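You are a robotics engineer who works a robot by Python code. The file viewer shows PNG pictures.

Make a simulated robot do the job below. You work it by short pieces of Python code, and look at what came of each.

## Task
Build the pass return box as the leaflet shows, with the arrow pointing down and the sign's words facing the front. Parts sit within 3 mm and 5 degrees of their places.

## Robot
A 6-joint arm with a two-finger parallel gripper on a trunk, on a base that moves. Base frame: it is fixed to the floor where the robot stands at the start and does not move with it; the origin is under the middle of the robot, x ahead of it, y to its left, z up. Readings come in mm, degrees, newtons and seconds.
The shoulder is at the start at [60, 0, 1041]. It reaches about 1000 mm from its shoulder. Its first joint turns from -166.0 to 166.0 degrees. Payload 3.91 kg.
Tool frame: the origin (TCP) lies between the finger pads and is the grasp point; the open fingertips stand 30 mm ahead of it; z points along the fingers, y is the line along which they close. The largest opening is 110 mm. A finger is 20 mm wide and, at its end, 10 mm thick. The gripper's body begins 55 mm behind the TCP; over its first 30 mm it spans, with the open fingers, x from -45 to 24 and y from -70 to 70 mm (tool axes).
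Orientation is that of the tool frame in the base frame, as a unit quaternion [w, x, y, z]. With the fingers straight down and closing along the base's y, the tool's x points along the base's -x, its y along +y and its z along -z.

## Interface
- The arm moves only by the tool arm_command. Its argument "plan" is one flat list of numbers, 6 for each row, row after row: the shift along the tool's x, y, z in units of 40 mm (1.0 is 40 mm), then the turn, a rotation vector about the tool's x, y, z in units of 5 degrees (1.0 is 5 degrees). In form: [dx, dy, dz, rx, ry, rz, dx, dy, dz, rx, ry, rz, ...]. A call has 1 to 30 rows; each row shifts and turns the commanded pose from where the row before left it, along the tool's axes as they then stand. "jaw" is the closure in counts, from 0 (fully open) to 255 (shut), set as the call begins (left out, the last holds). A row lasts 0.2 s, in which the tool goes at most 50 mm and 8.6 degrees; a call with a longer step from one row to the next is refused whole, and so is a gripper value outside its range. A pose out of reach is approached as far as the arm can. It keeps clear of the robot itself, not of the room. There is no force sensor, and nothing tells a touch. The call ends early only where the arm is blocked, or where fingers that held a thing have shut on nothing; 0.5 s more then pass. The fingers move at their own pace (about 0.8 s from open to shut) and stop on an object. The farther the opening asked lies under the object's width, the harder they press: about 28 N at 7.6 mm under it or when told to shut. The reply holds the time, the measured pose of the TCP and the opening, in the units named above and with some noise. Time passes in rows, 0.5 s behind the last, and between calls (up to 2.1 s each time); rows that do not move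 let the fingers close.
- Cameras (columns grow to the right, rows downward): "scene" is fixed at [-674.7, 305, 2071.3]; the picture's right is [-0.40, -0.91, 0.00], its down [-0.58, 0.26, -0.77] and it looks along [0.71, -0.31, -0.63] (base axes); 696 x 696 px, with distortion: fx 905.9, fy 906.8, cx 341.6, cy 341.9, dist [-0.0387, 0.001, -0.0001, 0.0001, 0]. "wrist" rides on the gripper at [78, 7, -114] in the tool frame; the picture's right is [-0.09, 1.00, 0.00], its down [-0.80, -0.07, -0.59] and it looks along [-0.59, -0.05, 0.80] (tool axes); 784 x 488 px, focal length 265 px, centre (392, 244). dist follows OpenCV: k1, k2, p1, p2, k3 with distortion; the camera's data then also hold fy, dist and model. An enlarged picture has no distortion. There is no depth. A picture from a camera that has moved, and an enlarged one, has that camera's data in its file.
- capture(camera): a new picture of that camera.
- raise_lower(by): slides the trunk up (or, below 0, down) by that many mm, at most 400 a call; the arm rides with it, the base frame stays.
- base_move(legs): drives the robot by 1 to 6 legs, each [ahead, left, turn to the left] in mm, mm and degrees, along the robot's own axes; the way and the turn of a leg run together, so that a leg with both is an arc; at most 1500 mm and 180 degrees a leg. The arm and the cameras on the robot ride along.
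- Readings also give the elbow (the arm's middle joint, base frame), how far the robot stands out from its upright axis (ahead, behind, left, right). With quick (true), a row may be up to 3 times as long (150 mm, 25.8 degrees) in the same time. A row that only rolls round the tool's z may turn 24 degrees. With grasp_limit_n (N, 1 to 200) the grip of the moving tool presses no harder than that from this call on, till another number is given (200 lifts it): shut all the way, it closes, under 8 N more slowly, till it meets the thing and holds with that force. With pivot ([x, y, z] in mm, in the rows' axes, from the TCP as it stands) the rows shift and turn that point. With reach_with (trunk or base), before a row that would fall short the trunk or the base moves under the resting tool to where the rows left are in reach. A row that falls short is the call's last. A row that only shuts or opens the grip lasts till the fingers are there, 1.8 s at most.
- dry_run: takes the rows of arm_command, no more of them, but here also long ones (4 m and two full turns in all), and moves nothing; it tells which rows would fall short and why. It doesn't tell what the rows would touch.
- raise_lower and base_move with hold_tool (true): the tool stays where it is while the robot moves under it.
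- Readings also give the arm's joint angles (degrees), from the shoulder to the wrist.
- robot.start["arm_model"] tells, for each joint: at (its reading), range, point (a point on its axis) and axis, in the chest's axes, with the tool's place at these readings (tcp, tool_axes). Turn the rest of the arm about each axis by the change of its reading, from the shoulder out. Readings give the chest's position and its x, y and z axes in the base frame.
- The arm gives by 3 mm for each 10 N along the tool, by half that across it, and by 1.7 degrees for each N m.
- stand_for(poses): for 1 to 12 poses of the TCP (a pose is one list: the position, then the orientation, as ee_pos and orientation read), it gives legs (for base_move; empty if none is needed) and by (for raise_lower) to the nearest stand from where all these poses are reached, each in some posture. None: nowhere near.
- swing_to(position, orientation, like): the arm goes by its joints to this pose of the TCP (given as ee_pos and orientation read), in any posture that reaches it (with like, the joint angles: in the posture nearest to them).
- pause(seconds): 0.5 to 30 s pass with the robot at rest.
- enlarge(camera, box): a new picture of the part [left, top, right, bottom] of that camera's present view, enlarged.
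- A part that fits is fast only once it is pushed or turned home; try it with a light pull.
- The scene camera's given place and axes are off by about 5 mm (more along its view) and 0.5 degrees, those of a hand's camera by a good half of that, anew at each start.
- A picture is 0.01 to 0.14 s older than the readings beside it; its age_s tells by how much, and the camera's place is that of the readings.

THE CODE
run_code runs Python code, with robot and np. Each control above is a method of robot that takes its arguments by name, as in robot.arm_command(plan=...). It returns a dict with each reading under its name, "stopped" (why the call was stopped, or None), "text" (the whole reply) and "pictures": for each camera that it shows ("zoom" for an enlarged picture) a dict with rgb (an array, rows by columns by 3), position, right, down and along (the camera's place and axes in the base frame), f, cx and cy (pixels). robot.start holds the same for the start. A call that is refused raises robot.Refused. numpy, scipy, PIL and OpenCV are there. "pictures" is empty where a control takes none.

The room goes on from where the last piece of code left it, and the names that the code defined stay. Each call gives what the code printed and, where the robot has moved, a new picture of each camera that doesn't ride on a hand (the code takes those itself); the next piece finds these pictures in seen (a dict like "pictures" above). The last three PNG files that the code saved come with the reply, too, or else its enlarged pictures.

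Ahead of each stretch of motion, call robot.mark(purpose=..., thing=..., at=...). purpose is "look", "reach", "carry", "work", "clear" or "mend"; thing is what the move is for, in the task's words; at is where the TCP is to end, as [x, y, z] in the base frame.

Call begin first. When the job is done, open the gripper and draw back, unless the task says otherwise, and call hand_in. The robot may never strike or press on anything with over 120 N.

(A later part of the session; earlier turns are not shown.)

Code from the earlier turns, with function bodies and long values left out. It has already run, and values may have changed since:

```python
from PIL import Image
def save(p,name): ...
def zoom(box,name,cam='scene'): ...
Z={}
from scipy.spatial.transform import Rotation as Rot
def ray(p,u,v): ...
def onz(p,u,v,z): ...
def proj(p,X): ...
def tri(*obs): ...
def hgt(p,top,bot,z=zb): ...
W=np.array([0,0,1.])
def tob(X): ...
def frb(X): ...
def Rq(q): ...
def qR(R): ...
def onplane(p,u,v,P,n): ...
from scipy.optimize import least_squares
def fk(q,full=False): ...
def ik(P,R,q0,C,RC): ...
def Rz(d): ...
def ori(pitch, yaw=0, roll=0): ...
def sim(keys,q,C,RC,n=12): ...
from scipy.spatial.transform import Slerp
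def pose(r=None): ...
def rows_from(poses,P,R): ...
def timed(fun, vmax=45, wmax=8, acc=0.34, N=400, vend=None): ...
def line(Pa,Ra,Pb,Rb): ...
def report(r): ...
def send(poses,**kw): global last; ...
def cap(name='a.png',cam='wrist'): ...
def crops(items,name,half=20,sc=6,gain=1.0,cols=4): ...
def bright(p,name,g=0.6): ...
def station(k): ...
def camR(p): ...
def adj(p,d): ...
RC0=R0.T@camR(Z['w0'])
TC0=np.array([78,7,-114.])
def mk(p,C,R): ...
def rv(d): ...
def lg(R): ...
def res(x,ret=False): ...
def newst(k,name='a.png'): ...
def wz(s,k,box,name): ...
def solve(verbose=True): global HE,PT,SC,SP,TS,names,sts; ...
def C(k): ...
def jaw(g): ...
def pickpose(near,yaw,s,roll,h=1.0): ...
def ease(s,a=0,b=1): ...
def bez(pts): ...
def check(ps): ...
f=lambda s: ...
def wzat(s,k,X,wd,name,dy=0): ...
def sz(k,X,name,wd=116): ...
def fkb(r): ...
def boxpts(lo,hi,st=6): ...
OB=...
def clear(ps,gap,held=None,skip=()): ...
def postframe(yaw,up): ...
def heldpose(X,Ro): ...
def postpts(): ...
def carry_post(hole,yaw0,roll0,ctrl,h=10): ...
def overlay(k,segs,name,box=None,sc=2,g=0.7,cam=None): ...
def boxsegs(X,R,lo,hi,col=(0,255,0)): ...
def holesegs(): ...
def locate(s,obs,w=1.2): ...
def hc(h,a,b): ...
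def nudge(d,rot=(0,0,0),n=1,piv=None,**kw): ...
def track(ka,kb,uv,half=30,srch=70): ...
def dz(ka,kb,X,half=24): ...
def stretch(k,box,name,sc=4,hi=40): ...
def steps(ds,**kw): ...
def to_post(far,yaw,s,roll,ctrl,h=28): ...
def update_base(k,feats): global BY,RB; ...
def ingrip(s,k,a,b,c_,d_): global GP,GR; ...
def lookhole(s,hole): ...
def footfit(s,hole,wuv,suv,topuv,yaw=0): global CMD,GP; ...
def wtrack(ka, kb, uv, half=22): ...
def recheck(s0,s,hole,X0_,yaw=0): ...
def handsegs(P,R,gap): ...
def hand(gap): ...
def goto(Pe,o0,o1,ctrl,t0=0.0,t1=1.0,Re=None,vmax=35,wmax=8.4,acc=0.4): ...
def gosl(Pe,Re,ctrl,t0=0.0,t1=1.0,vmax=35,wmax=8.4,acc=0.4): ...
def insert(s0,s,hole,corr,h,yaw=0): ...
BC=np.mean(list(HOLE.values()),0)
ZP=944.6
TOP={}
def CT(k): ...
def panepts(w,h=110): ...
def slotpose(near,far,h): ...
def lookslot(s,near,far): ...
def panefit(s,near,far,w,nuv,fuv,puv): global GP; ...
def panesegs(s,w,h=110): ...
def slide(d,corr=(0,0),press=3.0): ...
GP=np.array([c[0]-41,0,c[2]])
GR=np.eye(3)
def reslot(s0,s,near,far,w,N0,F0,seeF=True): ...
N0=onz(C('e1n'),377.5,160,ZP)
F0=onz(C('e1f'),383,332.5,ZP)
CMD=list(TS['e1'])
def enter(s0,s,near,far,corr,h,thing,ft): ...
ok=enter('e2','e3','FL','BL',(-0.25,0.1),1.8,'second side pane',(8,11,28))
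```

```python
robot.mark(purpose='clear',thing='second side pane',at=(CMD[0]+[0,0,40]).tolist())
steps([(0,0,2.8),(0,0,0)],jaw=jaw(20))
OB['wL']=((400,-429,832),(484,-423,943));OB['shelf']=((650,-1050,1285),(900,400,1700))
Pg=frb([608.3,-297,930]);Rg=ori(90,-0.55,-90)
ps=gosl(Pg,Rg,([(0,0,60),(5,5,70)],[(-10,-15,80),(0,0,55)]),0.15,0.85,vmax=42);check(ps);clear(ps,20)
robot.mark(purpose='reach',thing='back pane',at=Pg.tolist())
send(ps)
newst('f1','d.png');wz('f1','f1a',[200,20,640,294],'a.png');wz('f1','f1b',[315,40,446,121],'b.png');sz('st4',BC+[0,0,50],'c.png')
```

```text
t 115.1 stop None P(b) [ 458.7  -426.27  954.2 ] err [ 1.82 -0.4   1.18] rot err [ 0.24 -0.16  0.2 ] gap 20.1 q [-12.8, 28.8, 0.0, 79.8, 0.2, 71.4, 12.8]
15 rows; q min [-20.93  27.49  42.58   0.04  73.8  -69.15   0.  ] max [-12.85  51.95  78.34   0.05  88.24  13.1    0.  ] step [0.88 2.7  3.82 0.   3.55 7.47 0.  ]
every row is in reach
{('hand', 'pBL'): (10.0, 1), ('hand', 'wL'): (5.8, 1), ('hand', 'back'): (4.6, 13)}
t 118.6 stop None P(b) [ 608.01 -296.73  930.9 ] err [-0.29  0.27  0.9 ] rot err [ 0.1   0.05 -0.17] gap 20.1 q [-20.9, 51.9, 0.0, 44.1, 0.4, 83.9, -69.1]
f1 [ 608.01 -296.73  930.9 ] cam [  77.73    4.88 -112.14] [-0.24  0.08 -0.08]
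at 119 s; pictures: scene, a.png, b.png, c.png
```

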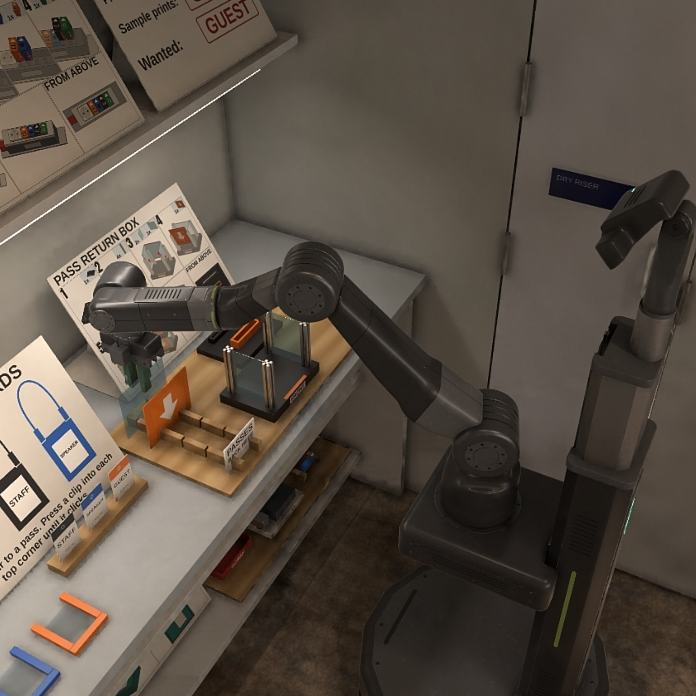

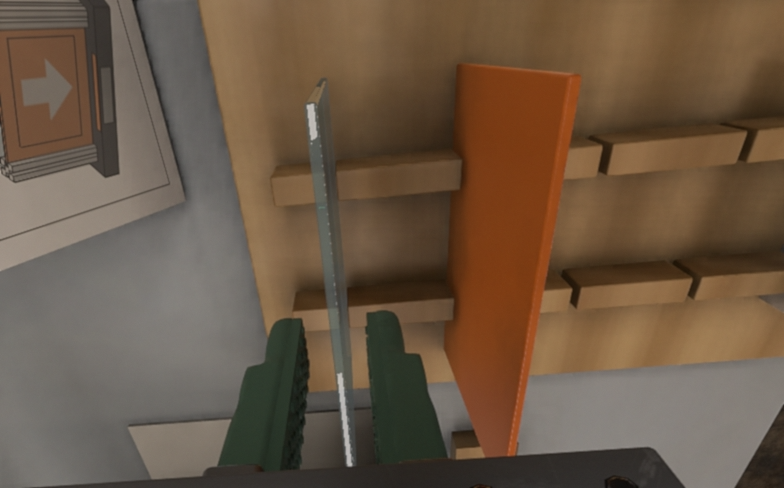

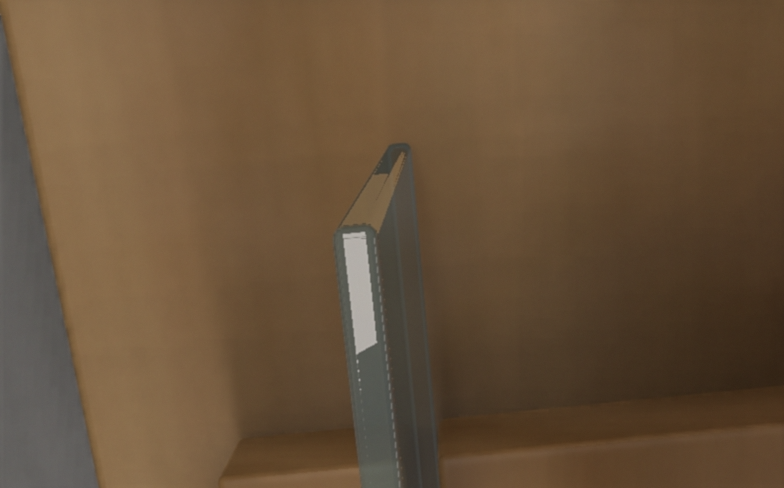

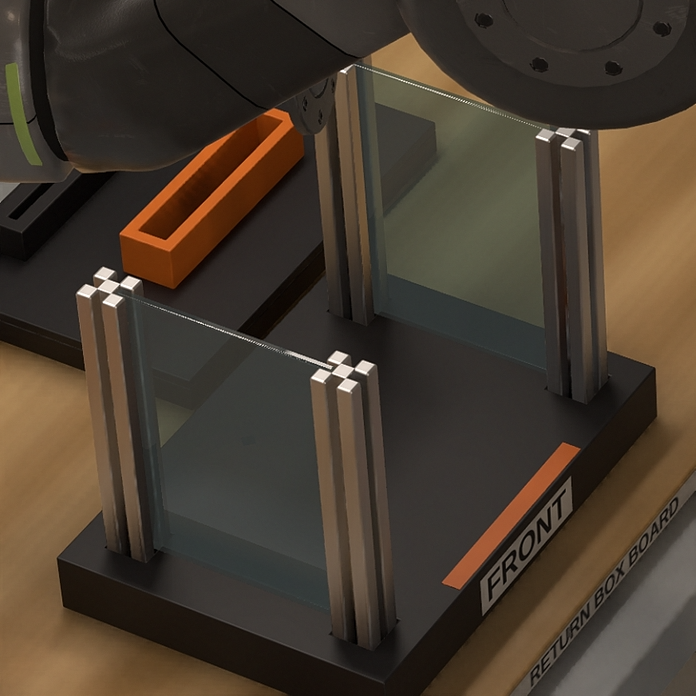

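```python
locate('f1',[('f1a',PT['oR'],575,74),('f1b',frb([607.9,-368.2,920]),354,226)],w=3)
P,R=TS['f1']
for k,uv,z in [('f1b',(354,226),920),('f1a',(352,465),920),('f1b',(399,143),810.5)]:
    X=onz(C(k),*uv,z);print(tob(X),(X-P)@R)
c=(onz(C('f1b'),399,143,810.5)-P)@R
CMD=list(TS['f1'])
nudge((-0.8*c[1],0,0),-0.7*tob(lg(R@Rg.T)),jaw=255)
GP=np.array([c[0]-66,0,c[2]]);GR=np.eye(3)
Pe,Re=heldpose(*slotpose('BR','BL',8))
OB.pop('back')
ps=gosl(Pe,Re,([(0,0,80),(0,0,120),(-15,-30,175),(-50,-60,180)],[(20,30,30),(0,0,25)]),0.3,0.96,vmax=40);check(ps);clear(ps,3,panepts(132),skip=('rail1','rail2'))
print(np.array([tob(p) for p,_ in ps]))
```

```text
res [ 0.21 -1.33 -0.48  0.17] true-ee [ 1.44 -0.83 -1.08] true-cmd [ 1.15 -0.56 -0.18] [ 0.17  0.06 -0.08]
[ 607.77 -368.22  920.  ] [70.71  0.89  9.62]
[ 608.  -258.4  920. ] [-39.11   1.86   9.94]
[ 607.67 -368.48  810.5 ] [ 71.29   0.87 119.12]
t 119.2 stop None P(b) [ 607.97 -296.45  930.8 ] err [-0.78  1.11  0.98] rot err [ 0.05  0.03 -0.15] gap 2.0 q [-20.9, 51.9, 0.0, 44.0, 0.4, 84.0, -69.1]
11 rows; q min [-20.78  27.35  34.09   0.1   85.69 -84.85   0.  ] max [ -4.8   51.09  62.     0.12 100.6  -69.24   0.  ] step [3.06 3.96 5.23 0.   4.98 3.01 0.  ]
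every row is in reach
{('hand', 'shelf'): (0.0, 3), ('held', 'board'): (5.2, 0), ('held', 'pBL'): (7.6, 10), ('held', 'pBR'): (7.6, 10), ('held', 'wR'): (9.7, 10), ('held', 'wL'): (9.7, 10)}
[[ 608.74 -297.58  945.04]
 [ 608.37 -298.24  975.45]
 [ 605.8  -302.41 1013.13]
 [ 598.01 -314.17 1048.26]
 [ 583.15 -336.02 1075.22]
 [ 563.92 -364.73 1090.73]
 [ 543.6  -396.09 1097.53]
 [ 523.45 -428.3  1098.55]
 [ 503.85 -460.62 1094.61]
 [ 489.21 -485.07 1084.59]
 [ 485.59 -490.91 1071.72]]
at 119 s; pictures: scene
```

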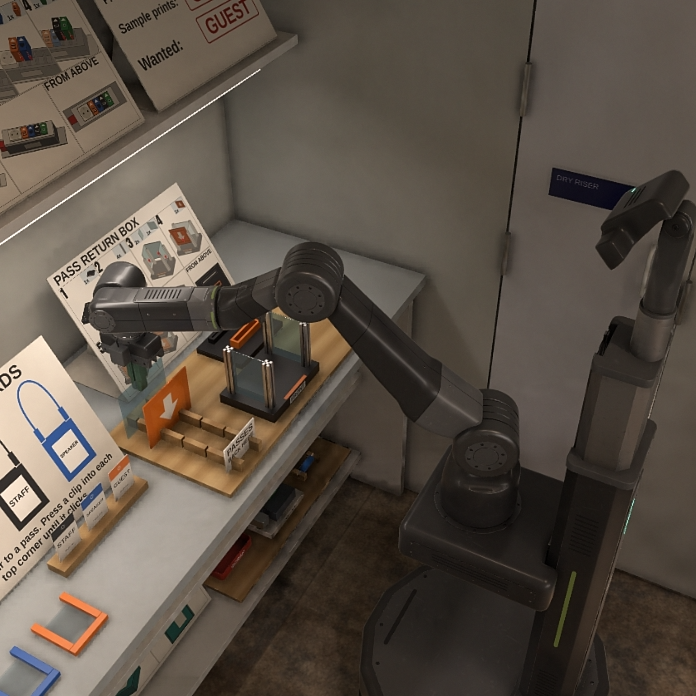

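```python
ps=gosl(Pe,Re,([(0,0,50),(-5,0,70),(-50,-40,120),(-25,-100,165),(-60,-150,180)],[(15,10,30),(0,0,22)]),0.3,0.96,vmax=36);check(ps);clear(ps,3,panepts(132),skip=('rail1','rail2'))
print(np.array([tob(p) for p,_ in ps]))
```

```text
11 rows; q min [-20.78  27.35  41.48   0.1   85.5  -84.85   0.  ] max [ -4.8   51.08  62.     0.12  97.49 -69.24   0.  ] step [2.54 3.38 5.41 0.01 3.17 2.49 0.  ]
every row is in reach
{('hand', 'shelf'): (15.7, 3), ('held', 'board'): (4.8, 0), ('held', 'orange'): (23.1, 4), ('held', 'pBR'): (7.6, 10), ('held', 'pBL'): (7.6, 10), ('held', 'wR'): (9.7, 10), ('held', 'wL'): (9.7, 10)}
[[ 608.46 -297.67  943.92]
 [ 604.69 -300.93  971.57]
 [ 595.19 -314.43 1002.55]
 [ 584.98 -335.24 1029.03]
 [ 574.86 -360.13 1051.8 ]
 [ 563.68 -387.54 1070.88]
 [ 549.84 -416.36 1085.6 ]
 [ 531.74 -445.16 1094.55]
 [ 508.8  -471.69 1095.29]
 [ 489.36 -488.26 1084.67]
 [ 485.59 -490.91 1071.72]]
at 119 s; pictures: scene
```

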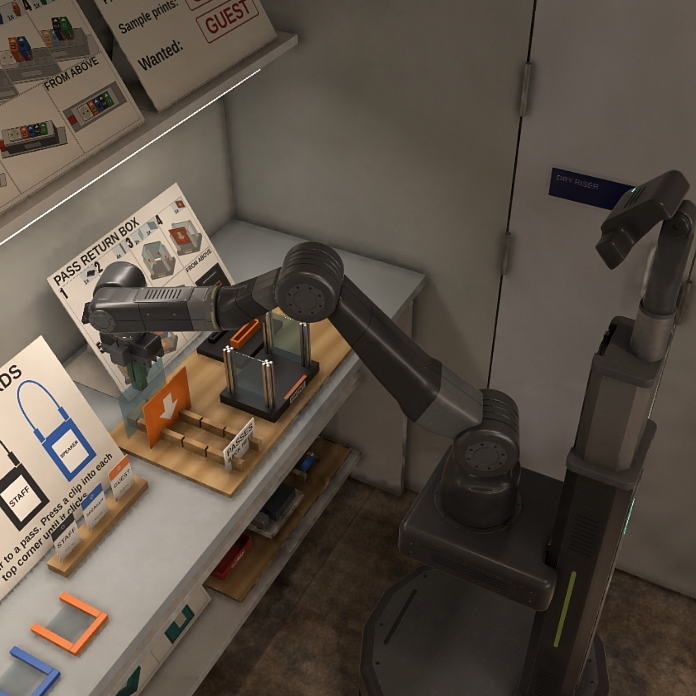

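```python
def liftgo(h,Pe,Re,ctrl,t0=0.0,t1=1.0,vmax=36,acc=0.4):
    Ps,Rs=CMD;sl=Slerp([0,1],Rot.from_matrix([Rs,Re]))
    fp=bez([Ps+[0,0,h]]+[Ps+frb(c) for c in ctrl[0]]+[Pe+frb(c) for c in ctrl[1]]+[Pe])
    def f(s):
        if s<0.1:return Ps+[0,0,h*s/0.1],Rs
        s=(s-0.1)/0.9;return fp(s),sl(min(1,max(0,(s-t0)/(t1-t0)))).as_matrix()
    return timed(f,vmax=vmax,wmax=8.4,acc=acc)
ps=liftgo(36,Pe,Re,([(0,0,60),(-50,-35,115),(-25,-100,165),(-60,-150,180)],[(15,10,30),(0,0,22)]),vmax=34);check(ps);clear(ps,3,panepts(132),skip=('rail1','rail2'))
print(np.array([tob(p) for p,_ in ps])[:5])
robot.mark(purpose='carry',thing='back pane',at=(Pe-[0,0,120]).tolist())
send(ps)
def lookslot2(s,near,far,other):
    newst(s,'d.png');wzat(s,s+'n',TOP[near],131,'a.png',dy=20);wzat(s,s+'o',TOP[other[0]],131,'e.png');wzat(s,s+'p',TOP[other[1]],131,'f.png');wzat(s,s+'f',TOP[far],131,'g.png',dy=-30)
    Image.fromarray(np.vstack([Z[s+k]['rgb'] for k in'op'])).save('b.png');save(Z[s+'n'],'a.png');sz('s'+s,(TOP[near]+TOP[far])/2+[0,0,25],'c.png')
lookslot2('m1','BR','BL',('FR','FL'))
```

```text
12 rows; q min [-20.78  27.35  40.68   0.1   85.38 -84.85   0.  ] max [ -4.8   51.17  62.     0.12  97.64 -69.24   0.  ] step [2.3  3.15 5.06 0.01 3.44 2.27 0.  ]
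every row is in reach
{('hand', 'shelf'): (16.2, 4), ('held', 'board'): (4.4, 0), ('held', 'orange'): (22.4, 5), ('held', 'pBR'): (7.6, 11), ('held', 'pBL'): (7.6, 11), ('held', 'wR'): (9.7, 11), ('held', 'wL'): (9.7, 11)}
[[ 608.75 -297.56  942.66]
 [ 608.55 -297.7   968.32]
 [ 598.28 -309.34  996.12]
 [ 588.05 -327.62 1020.38]
 [ 578.96 -349.27 1042.22]]
t 122.6 stop None P(b) [ 485.62 -489.43 1074.2 ] err [0.03 1.48 2.48] rot err [ 0.2  -0.41  0.32] gap 2.0 q [-5.2, 27.3, 0.0, 61.8, 0.1, 90.4, -84.7]
m1 [ 485.62 -489.43 1074.2 ] cam [  77.96    5.82 -114.12] [ 0.1  -0.19 -0.13]
at 123 s; pictures: scene, b.png, a.png, c.png
```

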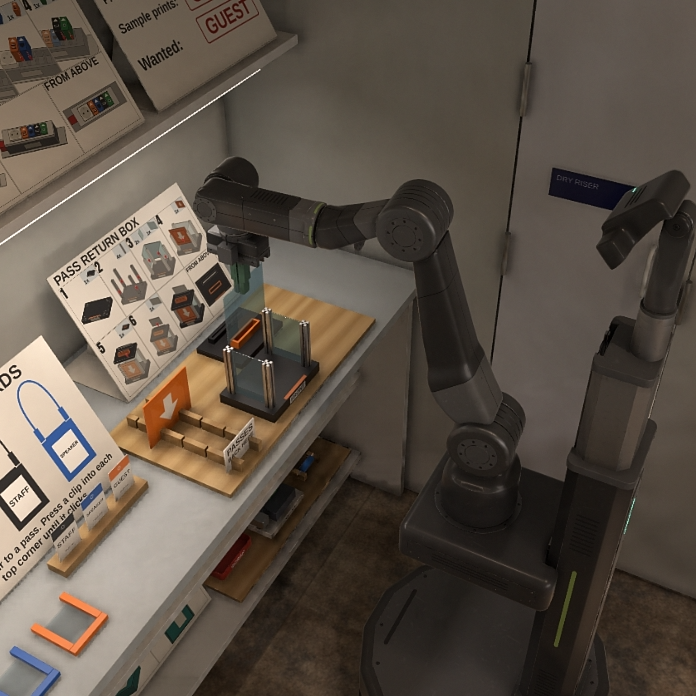

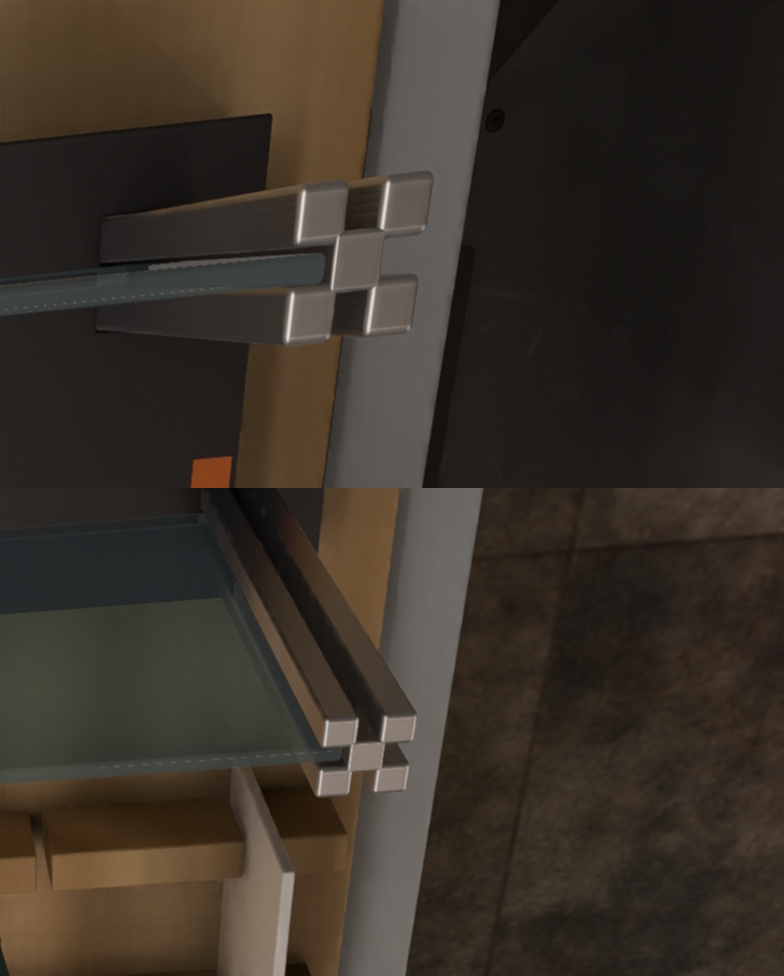

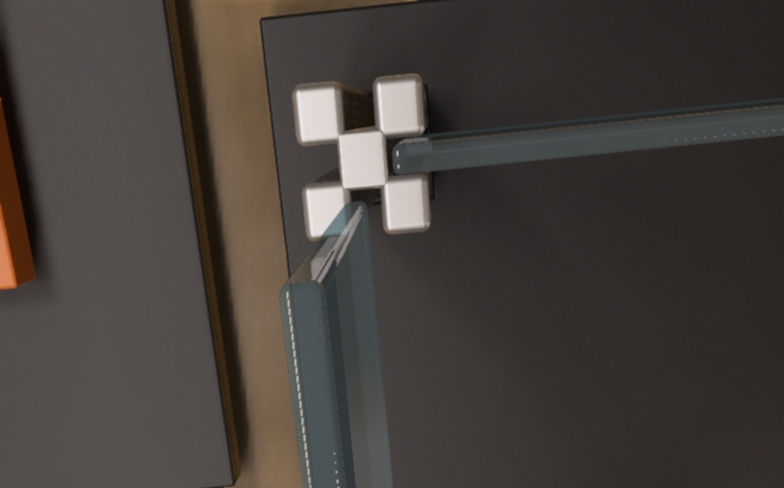

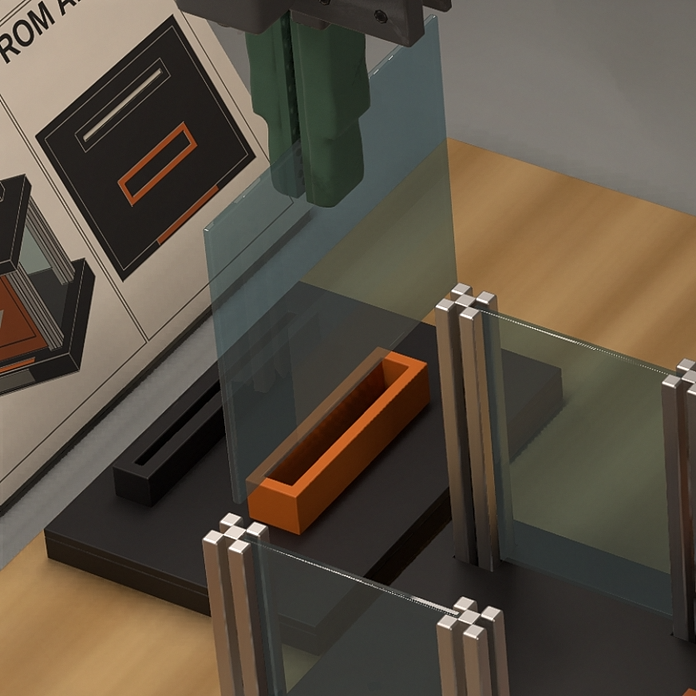

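```python
UV0=dict(BR=(341,79),FR=(567,155),BL=(110,310),FL=(344.5,395.5))
def update_tops(k):
    sz(k,BC+[0,0,60],'d.png')
    for n,uv in UV0.items():
        d,m=track('st0',k,uv,22,10);X=onz(C('st0'),*(np.array(uv)+d),ZP)+frb([0.2,-0.25,0]);print(n,d,round(m,2),tob(X))
        if m>0.8:TOP[n]=X
update_tops('st5')
locate('m1',[('m1n',TOP['BR'],363,158),('m1o',TOP['FR'],357,259.5),('m1p',TOP['FL'],366,267.5),('m1n',PT['lFL'],231,485),('m1o',PT['bFR'],272,113.5)],w=1.2)
o,e=panefit('m1','BR','BL',132,(363,158),None,(355.5,201.5))
overlay('sm1',panesegs('m1',132),'a.png',[180,0,500,560],1.7)
overlay('sm1',panesegs('m1',132),'b.png',[190,450,300,560],7)
overlay('m1f',panesegs('m1',132),'c.png',[250,0,500,300],3)
```

```text
BR [-0.28  0.27] 0.96 [ 484.57 -566.04  944.6 ]
FR [-0.26  0.06] 0.99 [ 395.14 -564.8   944.6 ]
BL [0.28 0.54] 0.97 [ 486.61 -426.51  944.6 ]
FL [-0.17  0.04] 0.96 [ 396.99 -425.06  944.6 ]
res [ 0.7  -0.08  0.36 -0.3   0.1   0.96  0.35 -1.3  -1.02 -0.24] true-ee [-0.03 -1.16  0.04] true-cmd [0.   0.32 2.53] [ 0.03 -0.43  0.31]
pane corner in tool [ 71.51  -0.03 119.12] model [ 71.29   0.   119.12]
near top [ 484.71 -566.04  944.6 ] [ 0.14 -0.    0.  ] far [ 486.61 -426.51  944.6 ] [0. 0. 0.] span 139.53961172331378
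offset [ 0.79  0.23 10.53] rot [ 0.03 -0.43  0.16]
at 123 s; pictures: a.png, b.png, c.png
```

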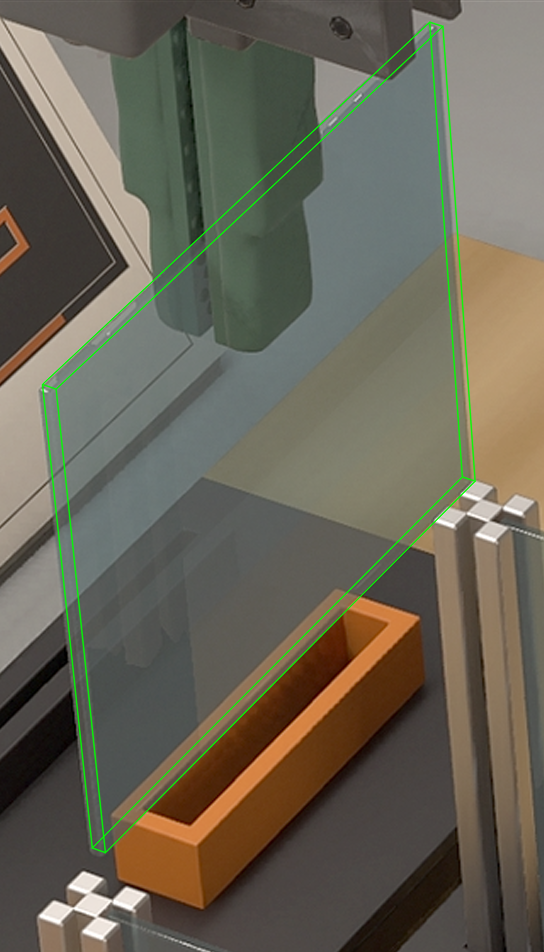

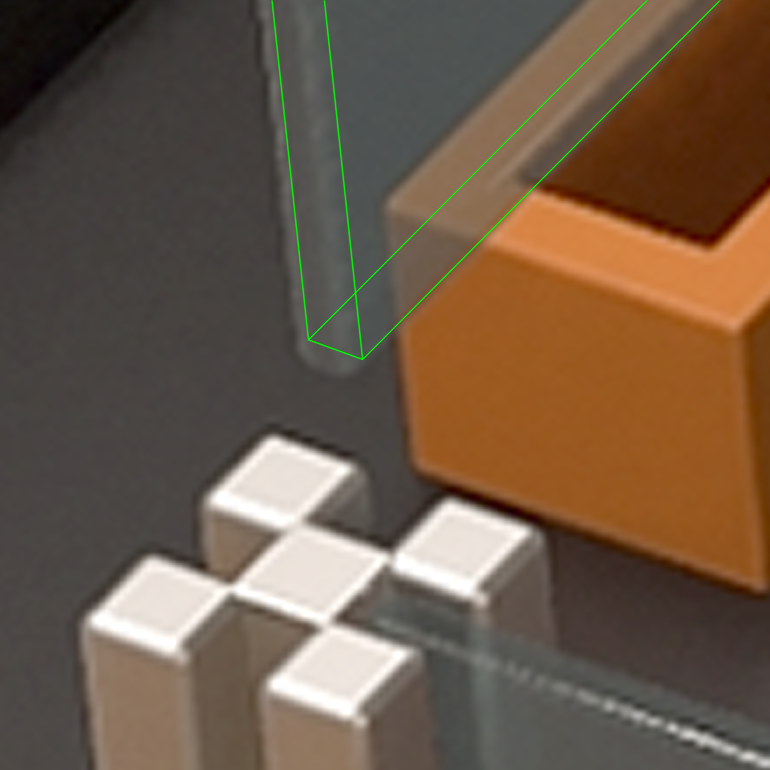

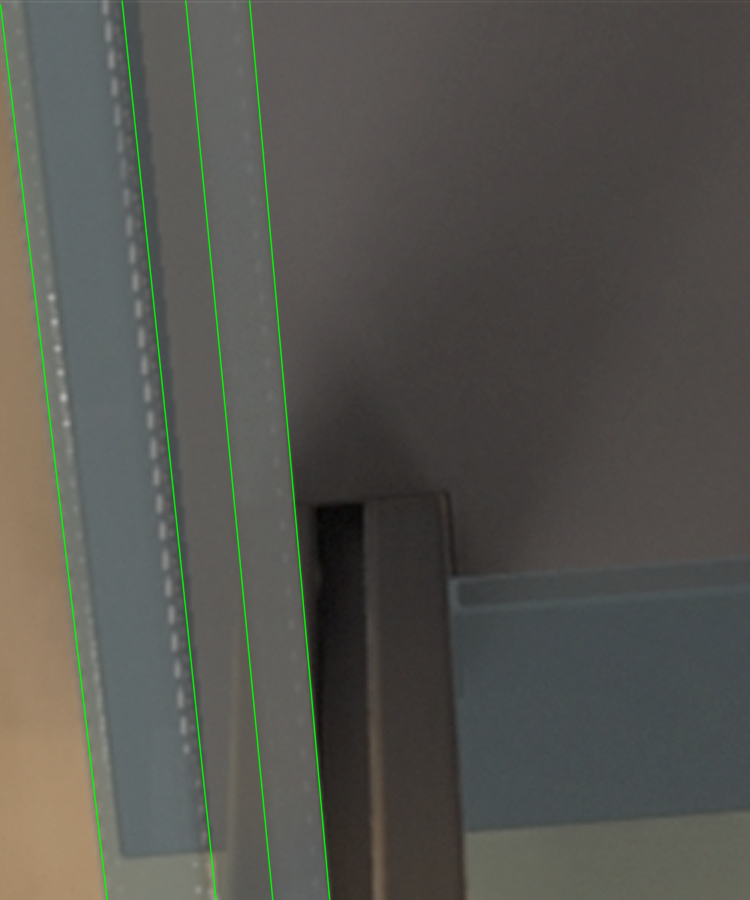

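```python
def reslot2(s0,s,near,far,other,w,N0,F0,ft=(-8,11,28)):
    lookslot2(s,near,far,other);P0_,R0_=TS[s0];Rp=R0_@GR;obs=[]
    L=[('n',N0+Rp@[4.8,4.8,0],30),('n',N0+Rp@[4.8,-4.8,0],30),('o',TOP[other[0]],36),('p',TOP[other[1]],26)]
    for sfx,X,hf in L:
        uv=proj(C(s0+sfx),X);d,m=track(s0+sfx,s+sfx,uv,hf,24);print(sfx,d,round(m,2),end='; ')
        if m>0.7:obs.append((s+sfx,X,*(uv+d)))
    ft=np.array(ft,float)
    cs=C('s'+s0);uv=proj(cs,P0_+R0_@ft);ds,m=track('s'+s0,'s'+s,uv,26,40);print('scene',ds,m)
    def f(d):
        P,R=CMD[0]+d[:3],CMD[1]@rv(d[3:])
        r=[(proj(mk(Z[k],P+R@(TC0+HE[:3]),R@rv(HE[3:])@RC0),X)-(u,v))/0.8 for k,X,u,v in obs]
        return np.concatenate(r+[(proj(cs,P+R@ft)-uv-ds)/0.5,d[:3]/1.0,d[3:]/0.2])
    q=least_squares(f,np.zeros(6));P,R=TS[s]=(CMD[0]+q.x[:3],CMD[1]@rv(q.x[3:]))
    a,b=(R@GR)[:,0],N0-F0;o=tob(P+R@GP-(N0+F0)/2);yaw=np.degrees(np.arctan2(np.cross(b,a)[2],a@b))
    print('res',q.fun,'\noffset',o,'yaw',yaw,'tilt',tob(np.degrees(np.cross(-W,(R@GR)[:,2]))))
    overlay(s+'n',panesegs(s,w),'a.png',[270,60,470,260],4)
    u,v=np.round(proj(C('s'+s),F0));overlay('s'+s,panesegs(s,w),'b.png',[u-50,v-60,u+60,v+50],7);save(Z['s'+s],'c.png')
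    return o,yaw
N0=onz(C('m1n'),363,158,ZP);F0=TOP['BL'];GP=GP-[0.2,0,0]
CMD=list(TS['m1'])
nudge((-0.75,-0.4,-8.5),(0,0.35,-0.16),n=2,piv=GP)
o,yaw=reslot2('m1','m2','BR','BL',('FR','FL'),132.4,N0,F0)
```

```text
t 123.3 stop None P(b) [ 486.21 -490.78 1066.  ] err [0.63 0.2  0.25] rot err [-0.33  0.18 -0.45] gap 2.0 q [-5.3, 27.8, 0.0, 62.7, -0.1, 89.6, -84.2]
m2 [ 486.21 -490.78 1066.  ] cam [  76.94    6.3  -112.38] [-0.14  0.01 -0.18]
n [ 3.56 -1.37] 0.98; n [ 0.97 -0.59] 0.99; o [10.87 -4.72] 0.93; p [ 6.87 -0.3 ] 0.98; scene [ 1.75 23.77] 0.9718021154403687
res [ 0.09 -0.45 -0.18  0.07  0.3   0.2  -0.13  0.06  0.47 -0.44 -0.18  0.54 -0.81 -0.72  1.15  1.75] 
offset [-0.11  0.1   1.24] yaw -0.34912076962024 tilt [-0.2   0.07  0.  ]
at 123 s; pictures: scene, a.png, b.png, c.png
```

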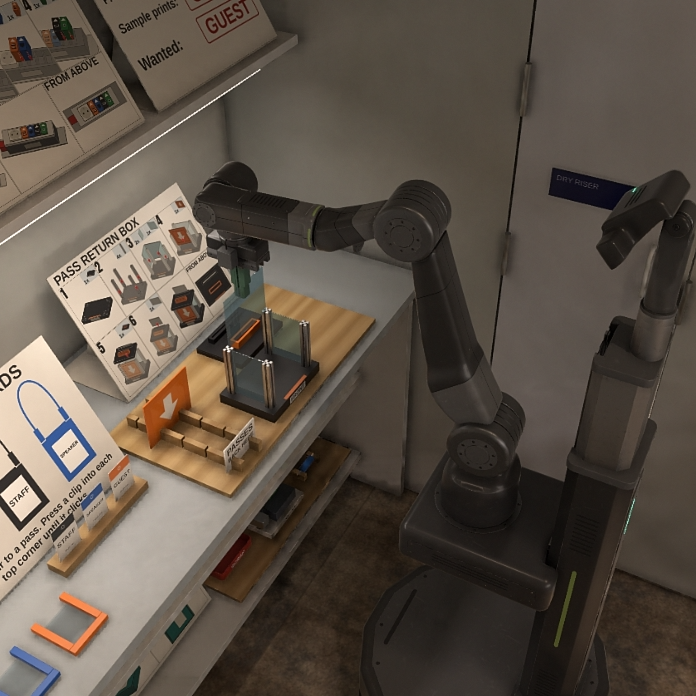

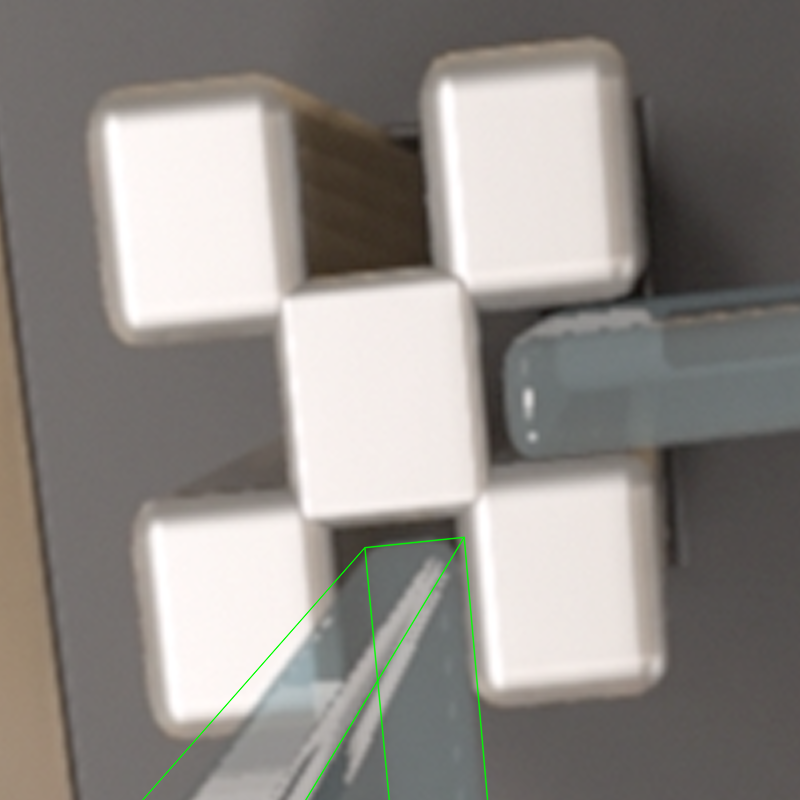

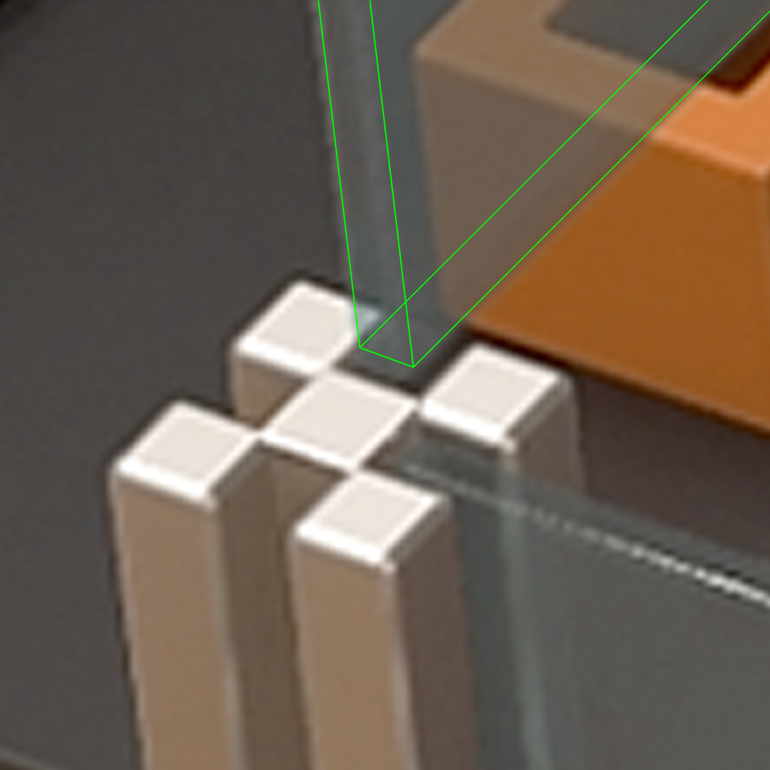

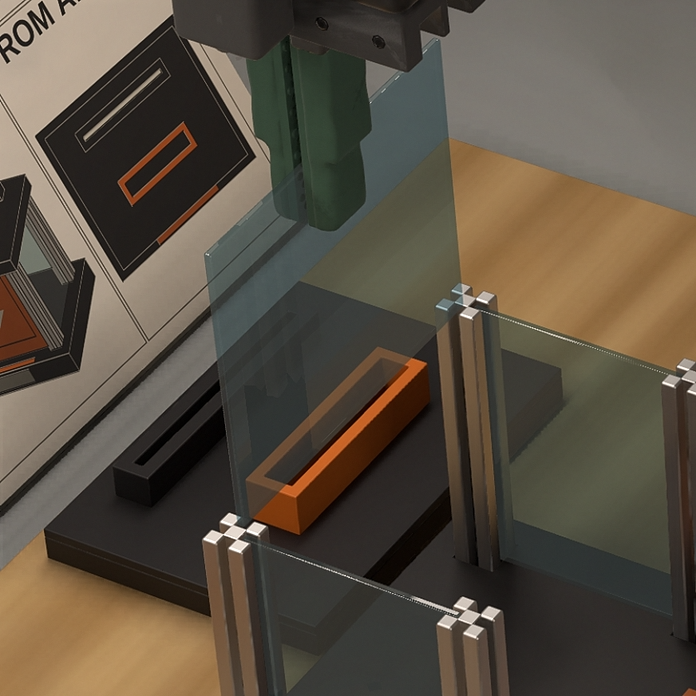

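```python
def enter2(s0,s,near,far,other,corr,dyaw,h,ft=(-8,11,28)):
    P,R=TS[s0];ftip=P+R@np.array(ft,float)
    P,R=CMD;c=P+R@GP;Q=Rz(dyaw);P1=c+Q@(P-c)+frb([corr[0],corr[1],-0.2])
    send([(P1,Q@R),(P1-[0,0,h+3.6],Q@R)])
    lookslot2(s,near,far,other);o=dz('s'+s0,'s'+s,ftip,26)
    for n in[near,far]:dz('s'+s0,'s'+s,TOP[n],20)
    return o[1]<-(h+2.7)
ok=enter2('m2','m3','BR','BL',('FR','FL'),(0.1,-0.1),0.3,1.2)
if ok:
    robot.mark(purpose='work',thing='back pane',at=(CMD[0]-[0,0,108]).tolist())
    slide(108.5)
    newst('m4','b.png');sz('st6',BC+[0,0,60],'a.png')
```

```text
t 124.0 stop None P(b) [ 485.02 -491.5  1060.1 ] err [-0.64 -0.41 -0.65] rot err [-0.02  0.33 -0.09] gap 2.0 q [-5.1, 27.8, 0.0, 63.4, -0.1, 88.9, -84.8]
m3 [ 485.02 -491.5  1060.1 ] cam [  77.08    6.75 -114.27] [ 0.15 -0.09 -0.04]
  moved side -1.32 z -4.60 (match 0.99)
  moved side -0.48 z 0.45 (match 0.97)
  moved side -0.37 z -0.19 (match 0.97)
t 125.8 stop None P(b) [ 483.64 -490.67  953.6 ] err [-2.02  0.41  4.35] rot err [ 0.02 -0.03 -0.24] gap 2.0 q [-5.2, 31.9, 0.0, 75.0, 0.1, 72.9, -84.8]
m4 [ 483.64 -490.67  953.6 ] cam [  76.58    4.89 -113.28] [ 0.02 -0.15 -0.1 ]
at 126 s; pictures: scene, c.png, b.png, a.png
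```

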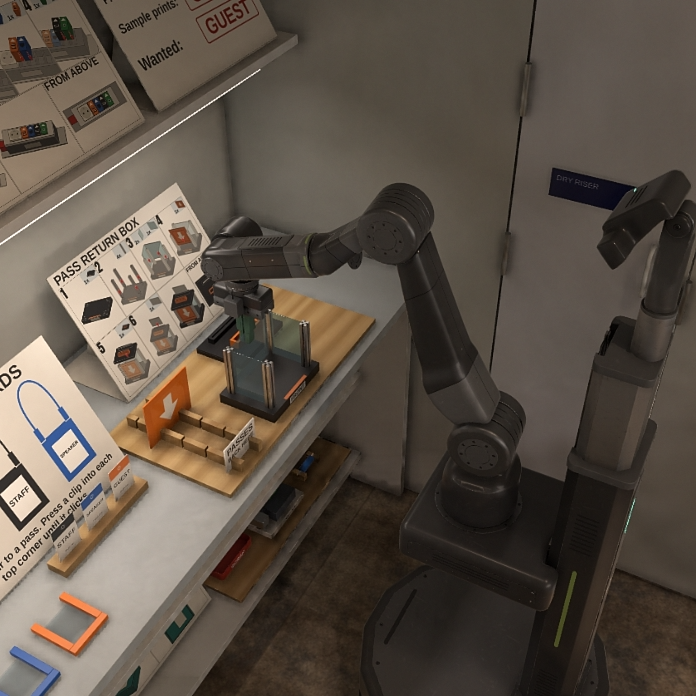

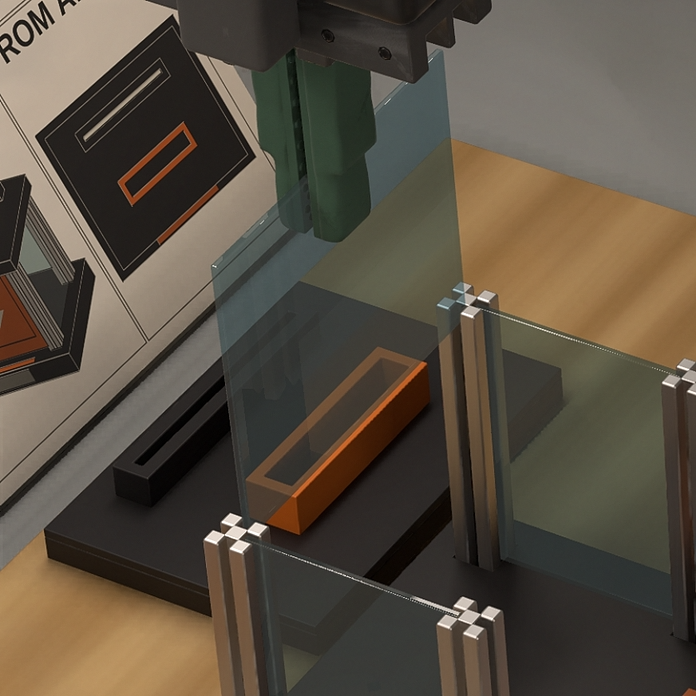

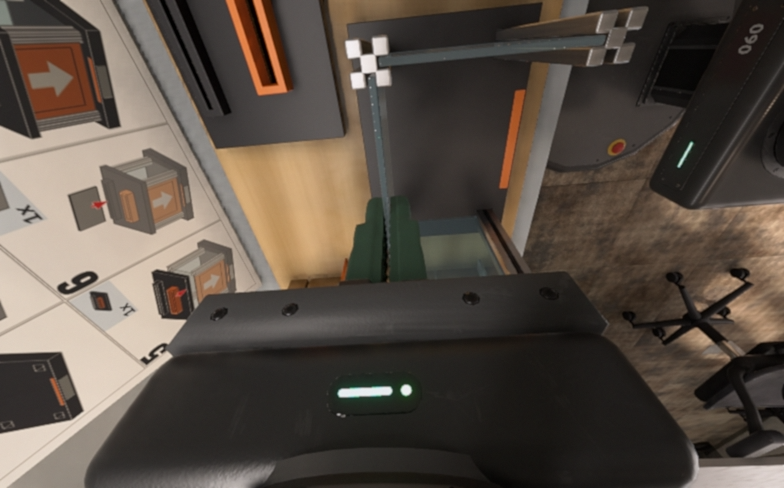

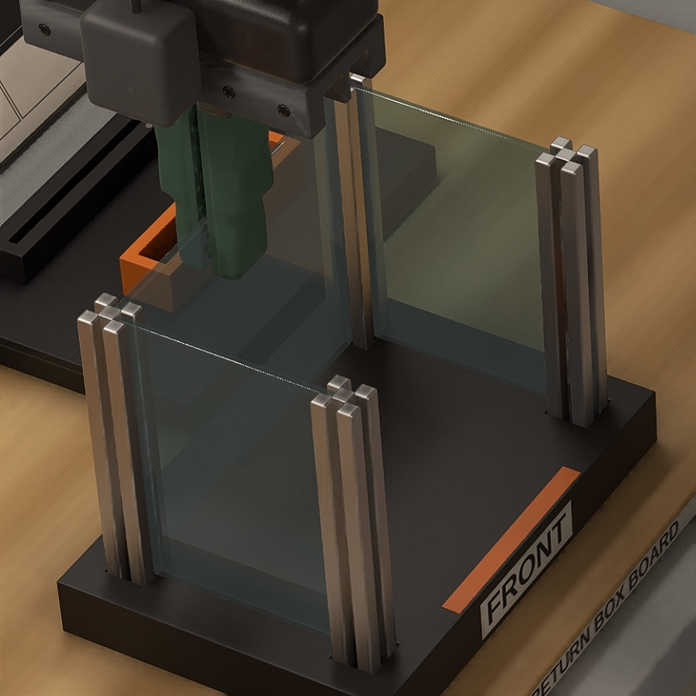

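```python
robot.mark(purpose='clear',thing='back pane',at=(CMD[0]+[0,0,40]).tolist())
steps([(0.5,0,2.6),(0,0,0)],jaw=jaw(20))
OB['wB']=((483,-563,832),(489,-430,943))
print(tob(onz(C('f1a'),461,64,810.5)))
Pg=frb([552.3,-297,930]);Rg=ori(90,-0.4,-90)
ps=gosl(Pg,Rg,([(0,0,55),(0,10,60)],[(-3,-20,75),(0,0,50)]),0.15,0.85,vmax=42);check(ps);clear(ps,20)
robot.mark(purpose='reach',thing='arrow pane',at=Pg.tolist())
send(ps)
newst('n1','d.png');wz('n1','n1a',[260,20,700,294],'a.png');wz('n1','n1b',[315,40,446,121],'b.png');sz('st7',BC+[0,0,60],'c.png')
```

```text
t 126.7 stop None P(b) [ 485.17 -489.84  949.8 ] err [-0.99  1.24 -2.05] rot err [-0.03  0.08 -0.24] gap 20.0 q [-5.2, 32.0, 0.0, 75.3, 0.1, 72.7, -84.8]
[ 552.67 -367.63  810.5 ]
9 rows; q min [-22.83  30.57  56.36   0.03  74.85 -85.06   0.  ] max [ -5.07  44.35  73.72   0.09  82.8  -67.36   0.  ] step [3.43 2.96 3.26 0.01 3.76 3.42 0.  ]
every row is in reach
{('hand', 'wB'): (5.4, 1), ('hand', 'pBL'): (24.2, 2), ('hand', 'orange'): (6.6, 8)}
t 129.5 stop None P(b) [ 551.55 -295.9   928.2 ] err [-0.75  1.1  -1.8 ] rot err [ 0.    0.   -0.32] gap 20.0 q [-22.9, 44.3, 0.0, 58.3, 0.1, 77.2, -67.0]
n1 [ 551.55 -295.9   928.2 ] cam [  79.93    6.93 -113.6 ] [-0.01 -0.11 -0.13]
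at 130 s; pictures: scene, a.png, b.png, c.png
```

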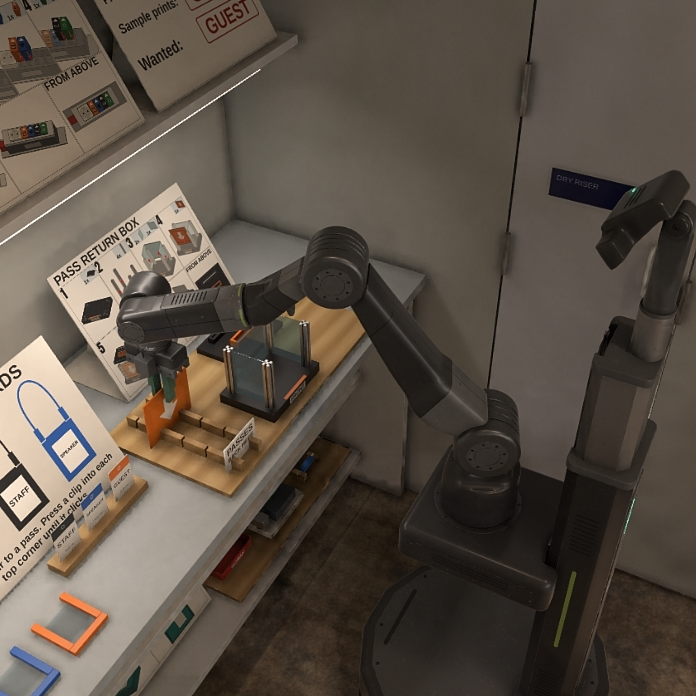

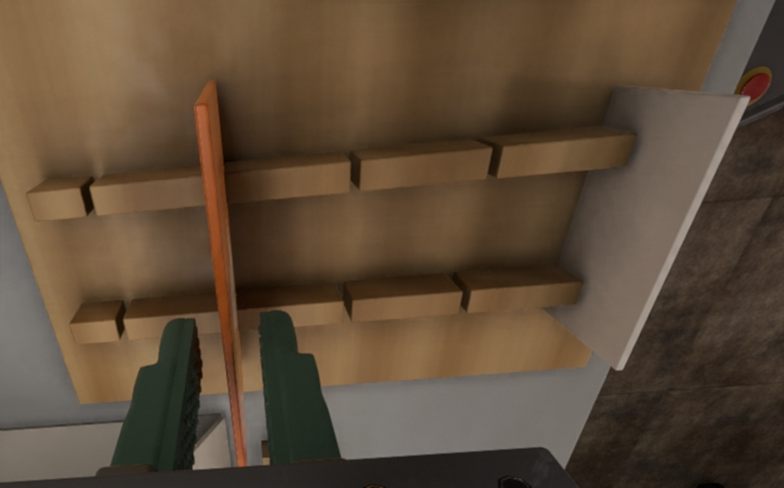

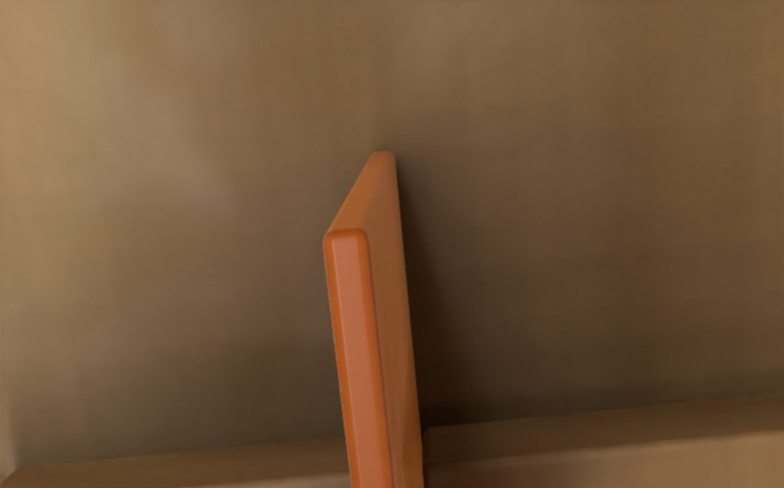

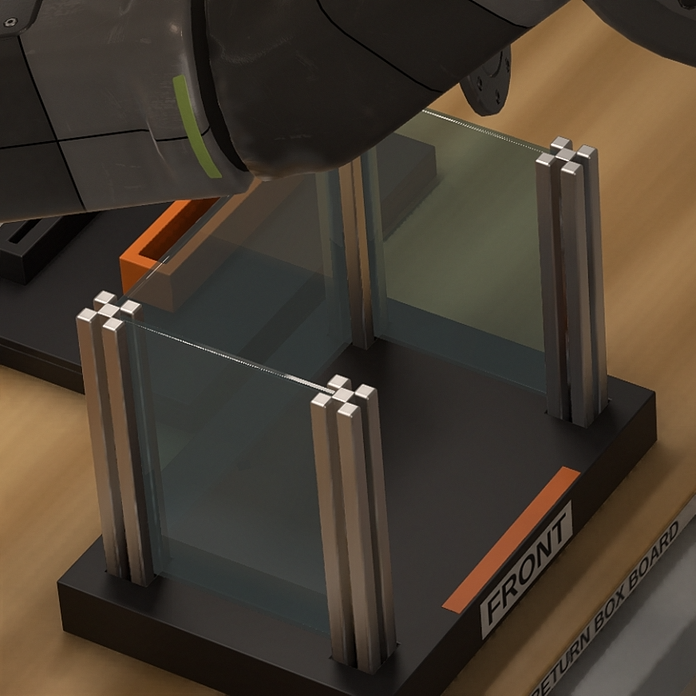

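```python
locate('n1',[('n1b',PT['oR'],344,228.5),('n1a',PT['gR'],746,96),('n1a',PT['gL'],618,369)],w=3)
P,R=TS['n1']
for k,uv,z in [('n1b',(344,228.5),920),('n1a',(241,465),920),('n1b',(383,151),810.5)]:
    X=onz(C(k),*uv,z);print(tob(X),(X-P)@R)
c=(onz(C('n1b'),383,151,810.5)-P)@R
CMD=list(TS['n1'])
nudge((-0.6*c[1],0,0),-0.5*tob(lg(R@Rg.T)),jaw=255)
GP=np.array([c[0]-66.2,0,c[2]]);GR=np.eye(3)
Pe,Re=heldpose(*slotpose('FR','FL',8))
OB.pop('orange')
ps=liftgo(36,Pe,Re,([(0,0,80),(-25,0,150),(-60,-15,185)],[(25,50,40),(0,0,22)]),vmax=36);check(ps);clear(ps,3,panepts(132),skip=('rail1','rail2'))
print(np.array([tob(p) for p,_ in ps]))
```

```text
res [-1.03 -0.2  -0.48  0.28  2.19  0.11] true-ee [ 0.38 -1.5   0.16] true-cmd [-0.37 -0.4  -1.64] [ 0.04 -0.05 -0.26]
[ 550.82 -368.1   920.  ] [70.72  0.31  8.32]
[ 551.9  -259.92  920.  ] [-37.46   0.47   8.39]
[ 552.3  -368.04  810.5 ] [ 70.71  -1.09 117.82]
t 130.2 stop None P(b) [ 552.32 -297.51  929.7 ] err [-0.27 -0.11  1.34] rot err [-0.02  0.02 -0.04] gap 1.9 q [-22.8, 44.4, 0.0, 58.2, 0.0, 77.3, -67.1]
13 rows; q min [-22.87  15.75  51.71   0.07  78.84 -83.86   0.  ] max [ -5.98  43.88  77.82   0.1   93.3  -67.13   0.  ] step [3.15 3.57 3.68 0.01 3.99 3.14 0.  ]
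every row is in reach
{('held', 'board'): (4.4, 0), ('held', 'pBL'): (19.8, 6), ('held', 'wL'): (9.7, 12), ('held', 'pFL'): (7.6, 12), ('held', 'pFR'): (7.6, 12), ('held', 'wR'): (9.9, 12)}
[[ 552.59 -297.4   941.5 ]
 [ 552.53 -297.4   967.78]
 [ 547.48 -298.15 1000.17]
 [ 536.4  -302.56 1030.69]
 [ 520.36 -313.56 1056.99]
 [ 501.32 -331.67 1076.49]
 [ 481.61 -354.73 1088.93]
 [ 462.46 -380.49 1095.76]
 [ 444.18 -407.65 1098.27]
 [ 426.86 -435.51 1097.03]
 [ 410.63 -463.49 1091.51]
 [ 399.14 -484.59 1081.25]
 [ 396.12 -490.42 1070.42]]
at 130 s; pictures: scene
```

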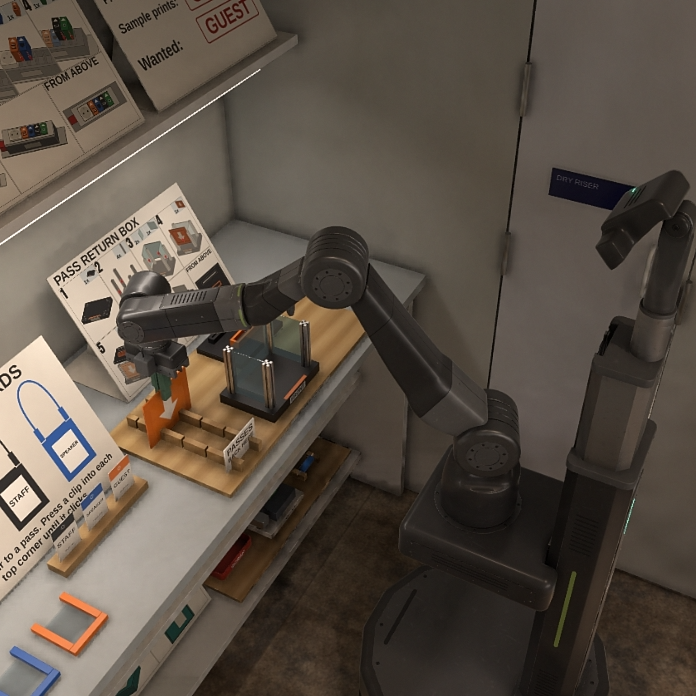

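```python
robot.mark(purpose='carry',thing='arrow pane',at=(Pe-[0,0,120]).tolist())
send(ps)
update_tops('st8')
lookslot2('o1','FR','FL',('BR','BL'))
```

```text
t 133.8 stop None P(b) [ 397.32 -490.87 1071.6 ] err [ 1.19 -0.45  1.18] rot err [0.   0.26 0.14] gap 1.9 q [-6.1, 16.1, 0.0, 77.1, 0.0, 87.1, -83.8]
BR [-0.56  0.51] 0.37 [ 484.58 -565.88  944.6 ]
FR [-0.06  0.07] 0.87 [ 395.08 -564.83  944.6 ]
BL [0.23 0.53] 0.96 [ 486.63 -426.51  944.6 ]
FL [-0.19  0.04] 0.93 [ 396.99 -425.05  944.6 ]
o1 [ 397.32 -490.87 1071.6 ] cam [  78.84    5.37 -112.58] [ 0.13 -0.03 -0.05]
at 134 s; pictures: scene, b.png, a.png, c.png
```

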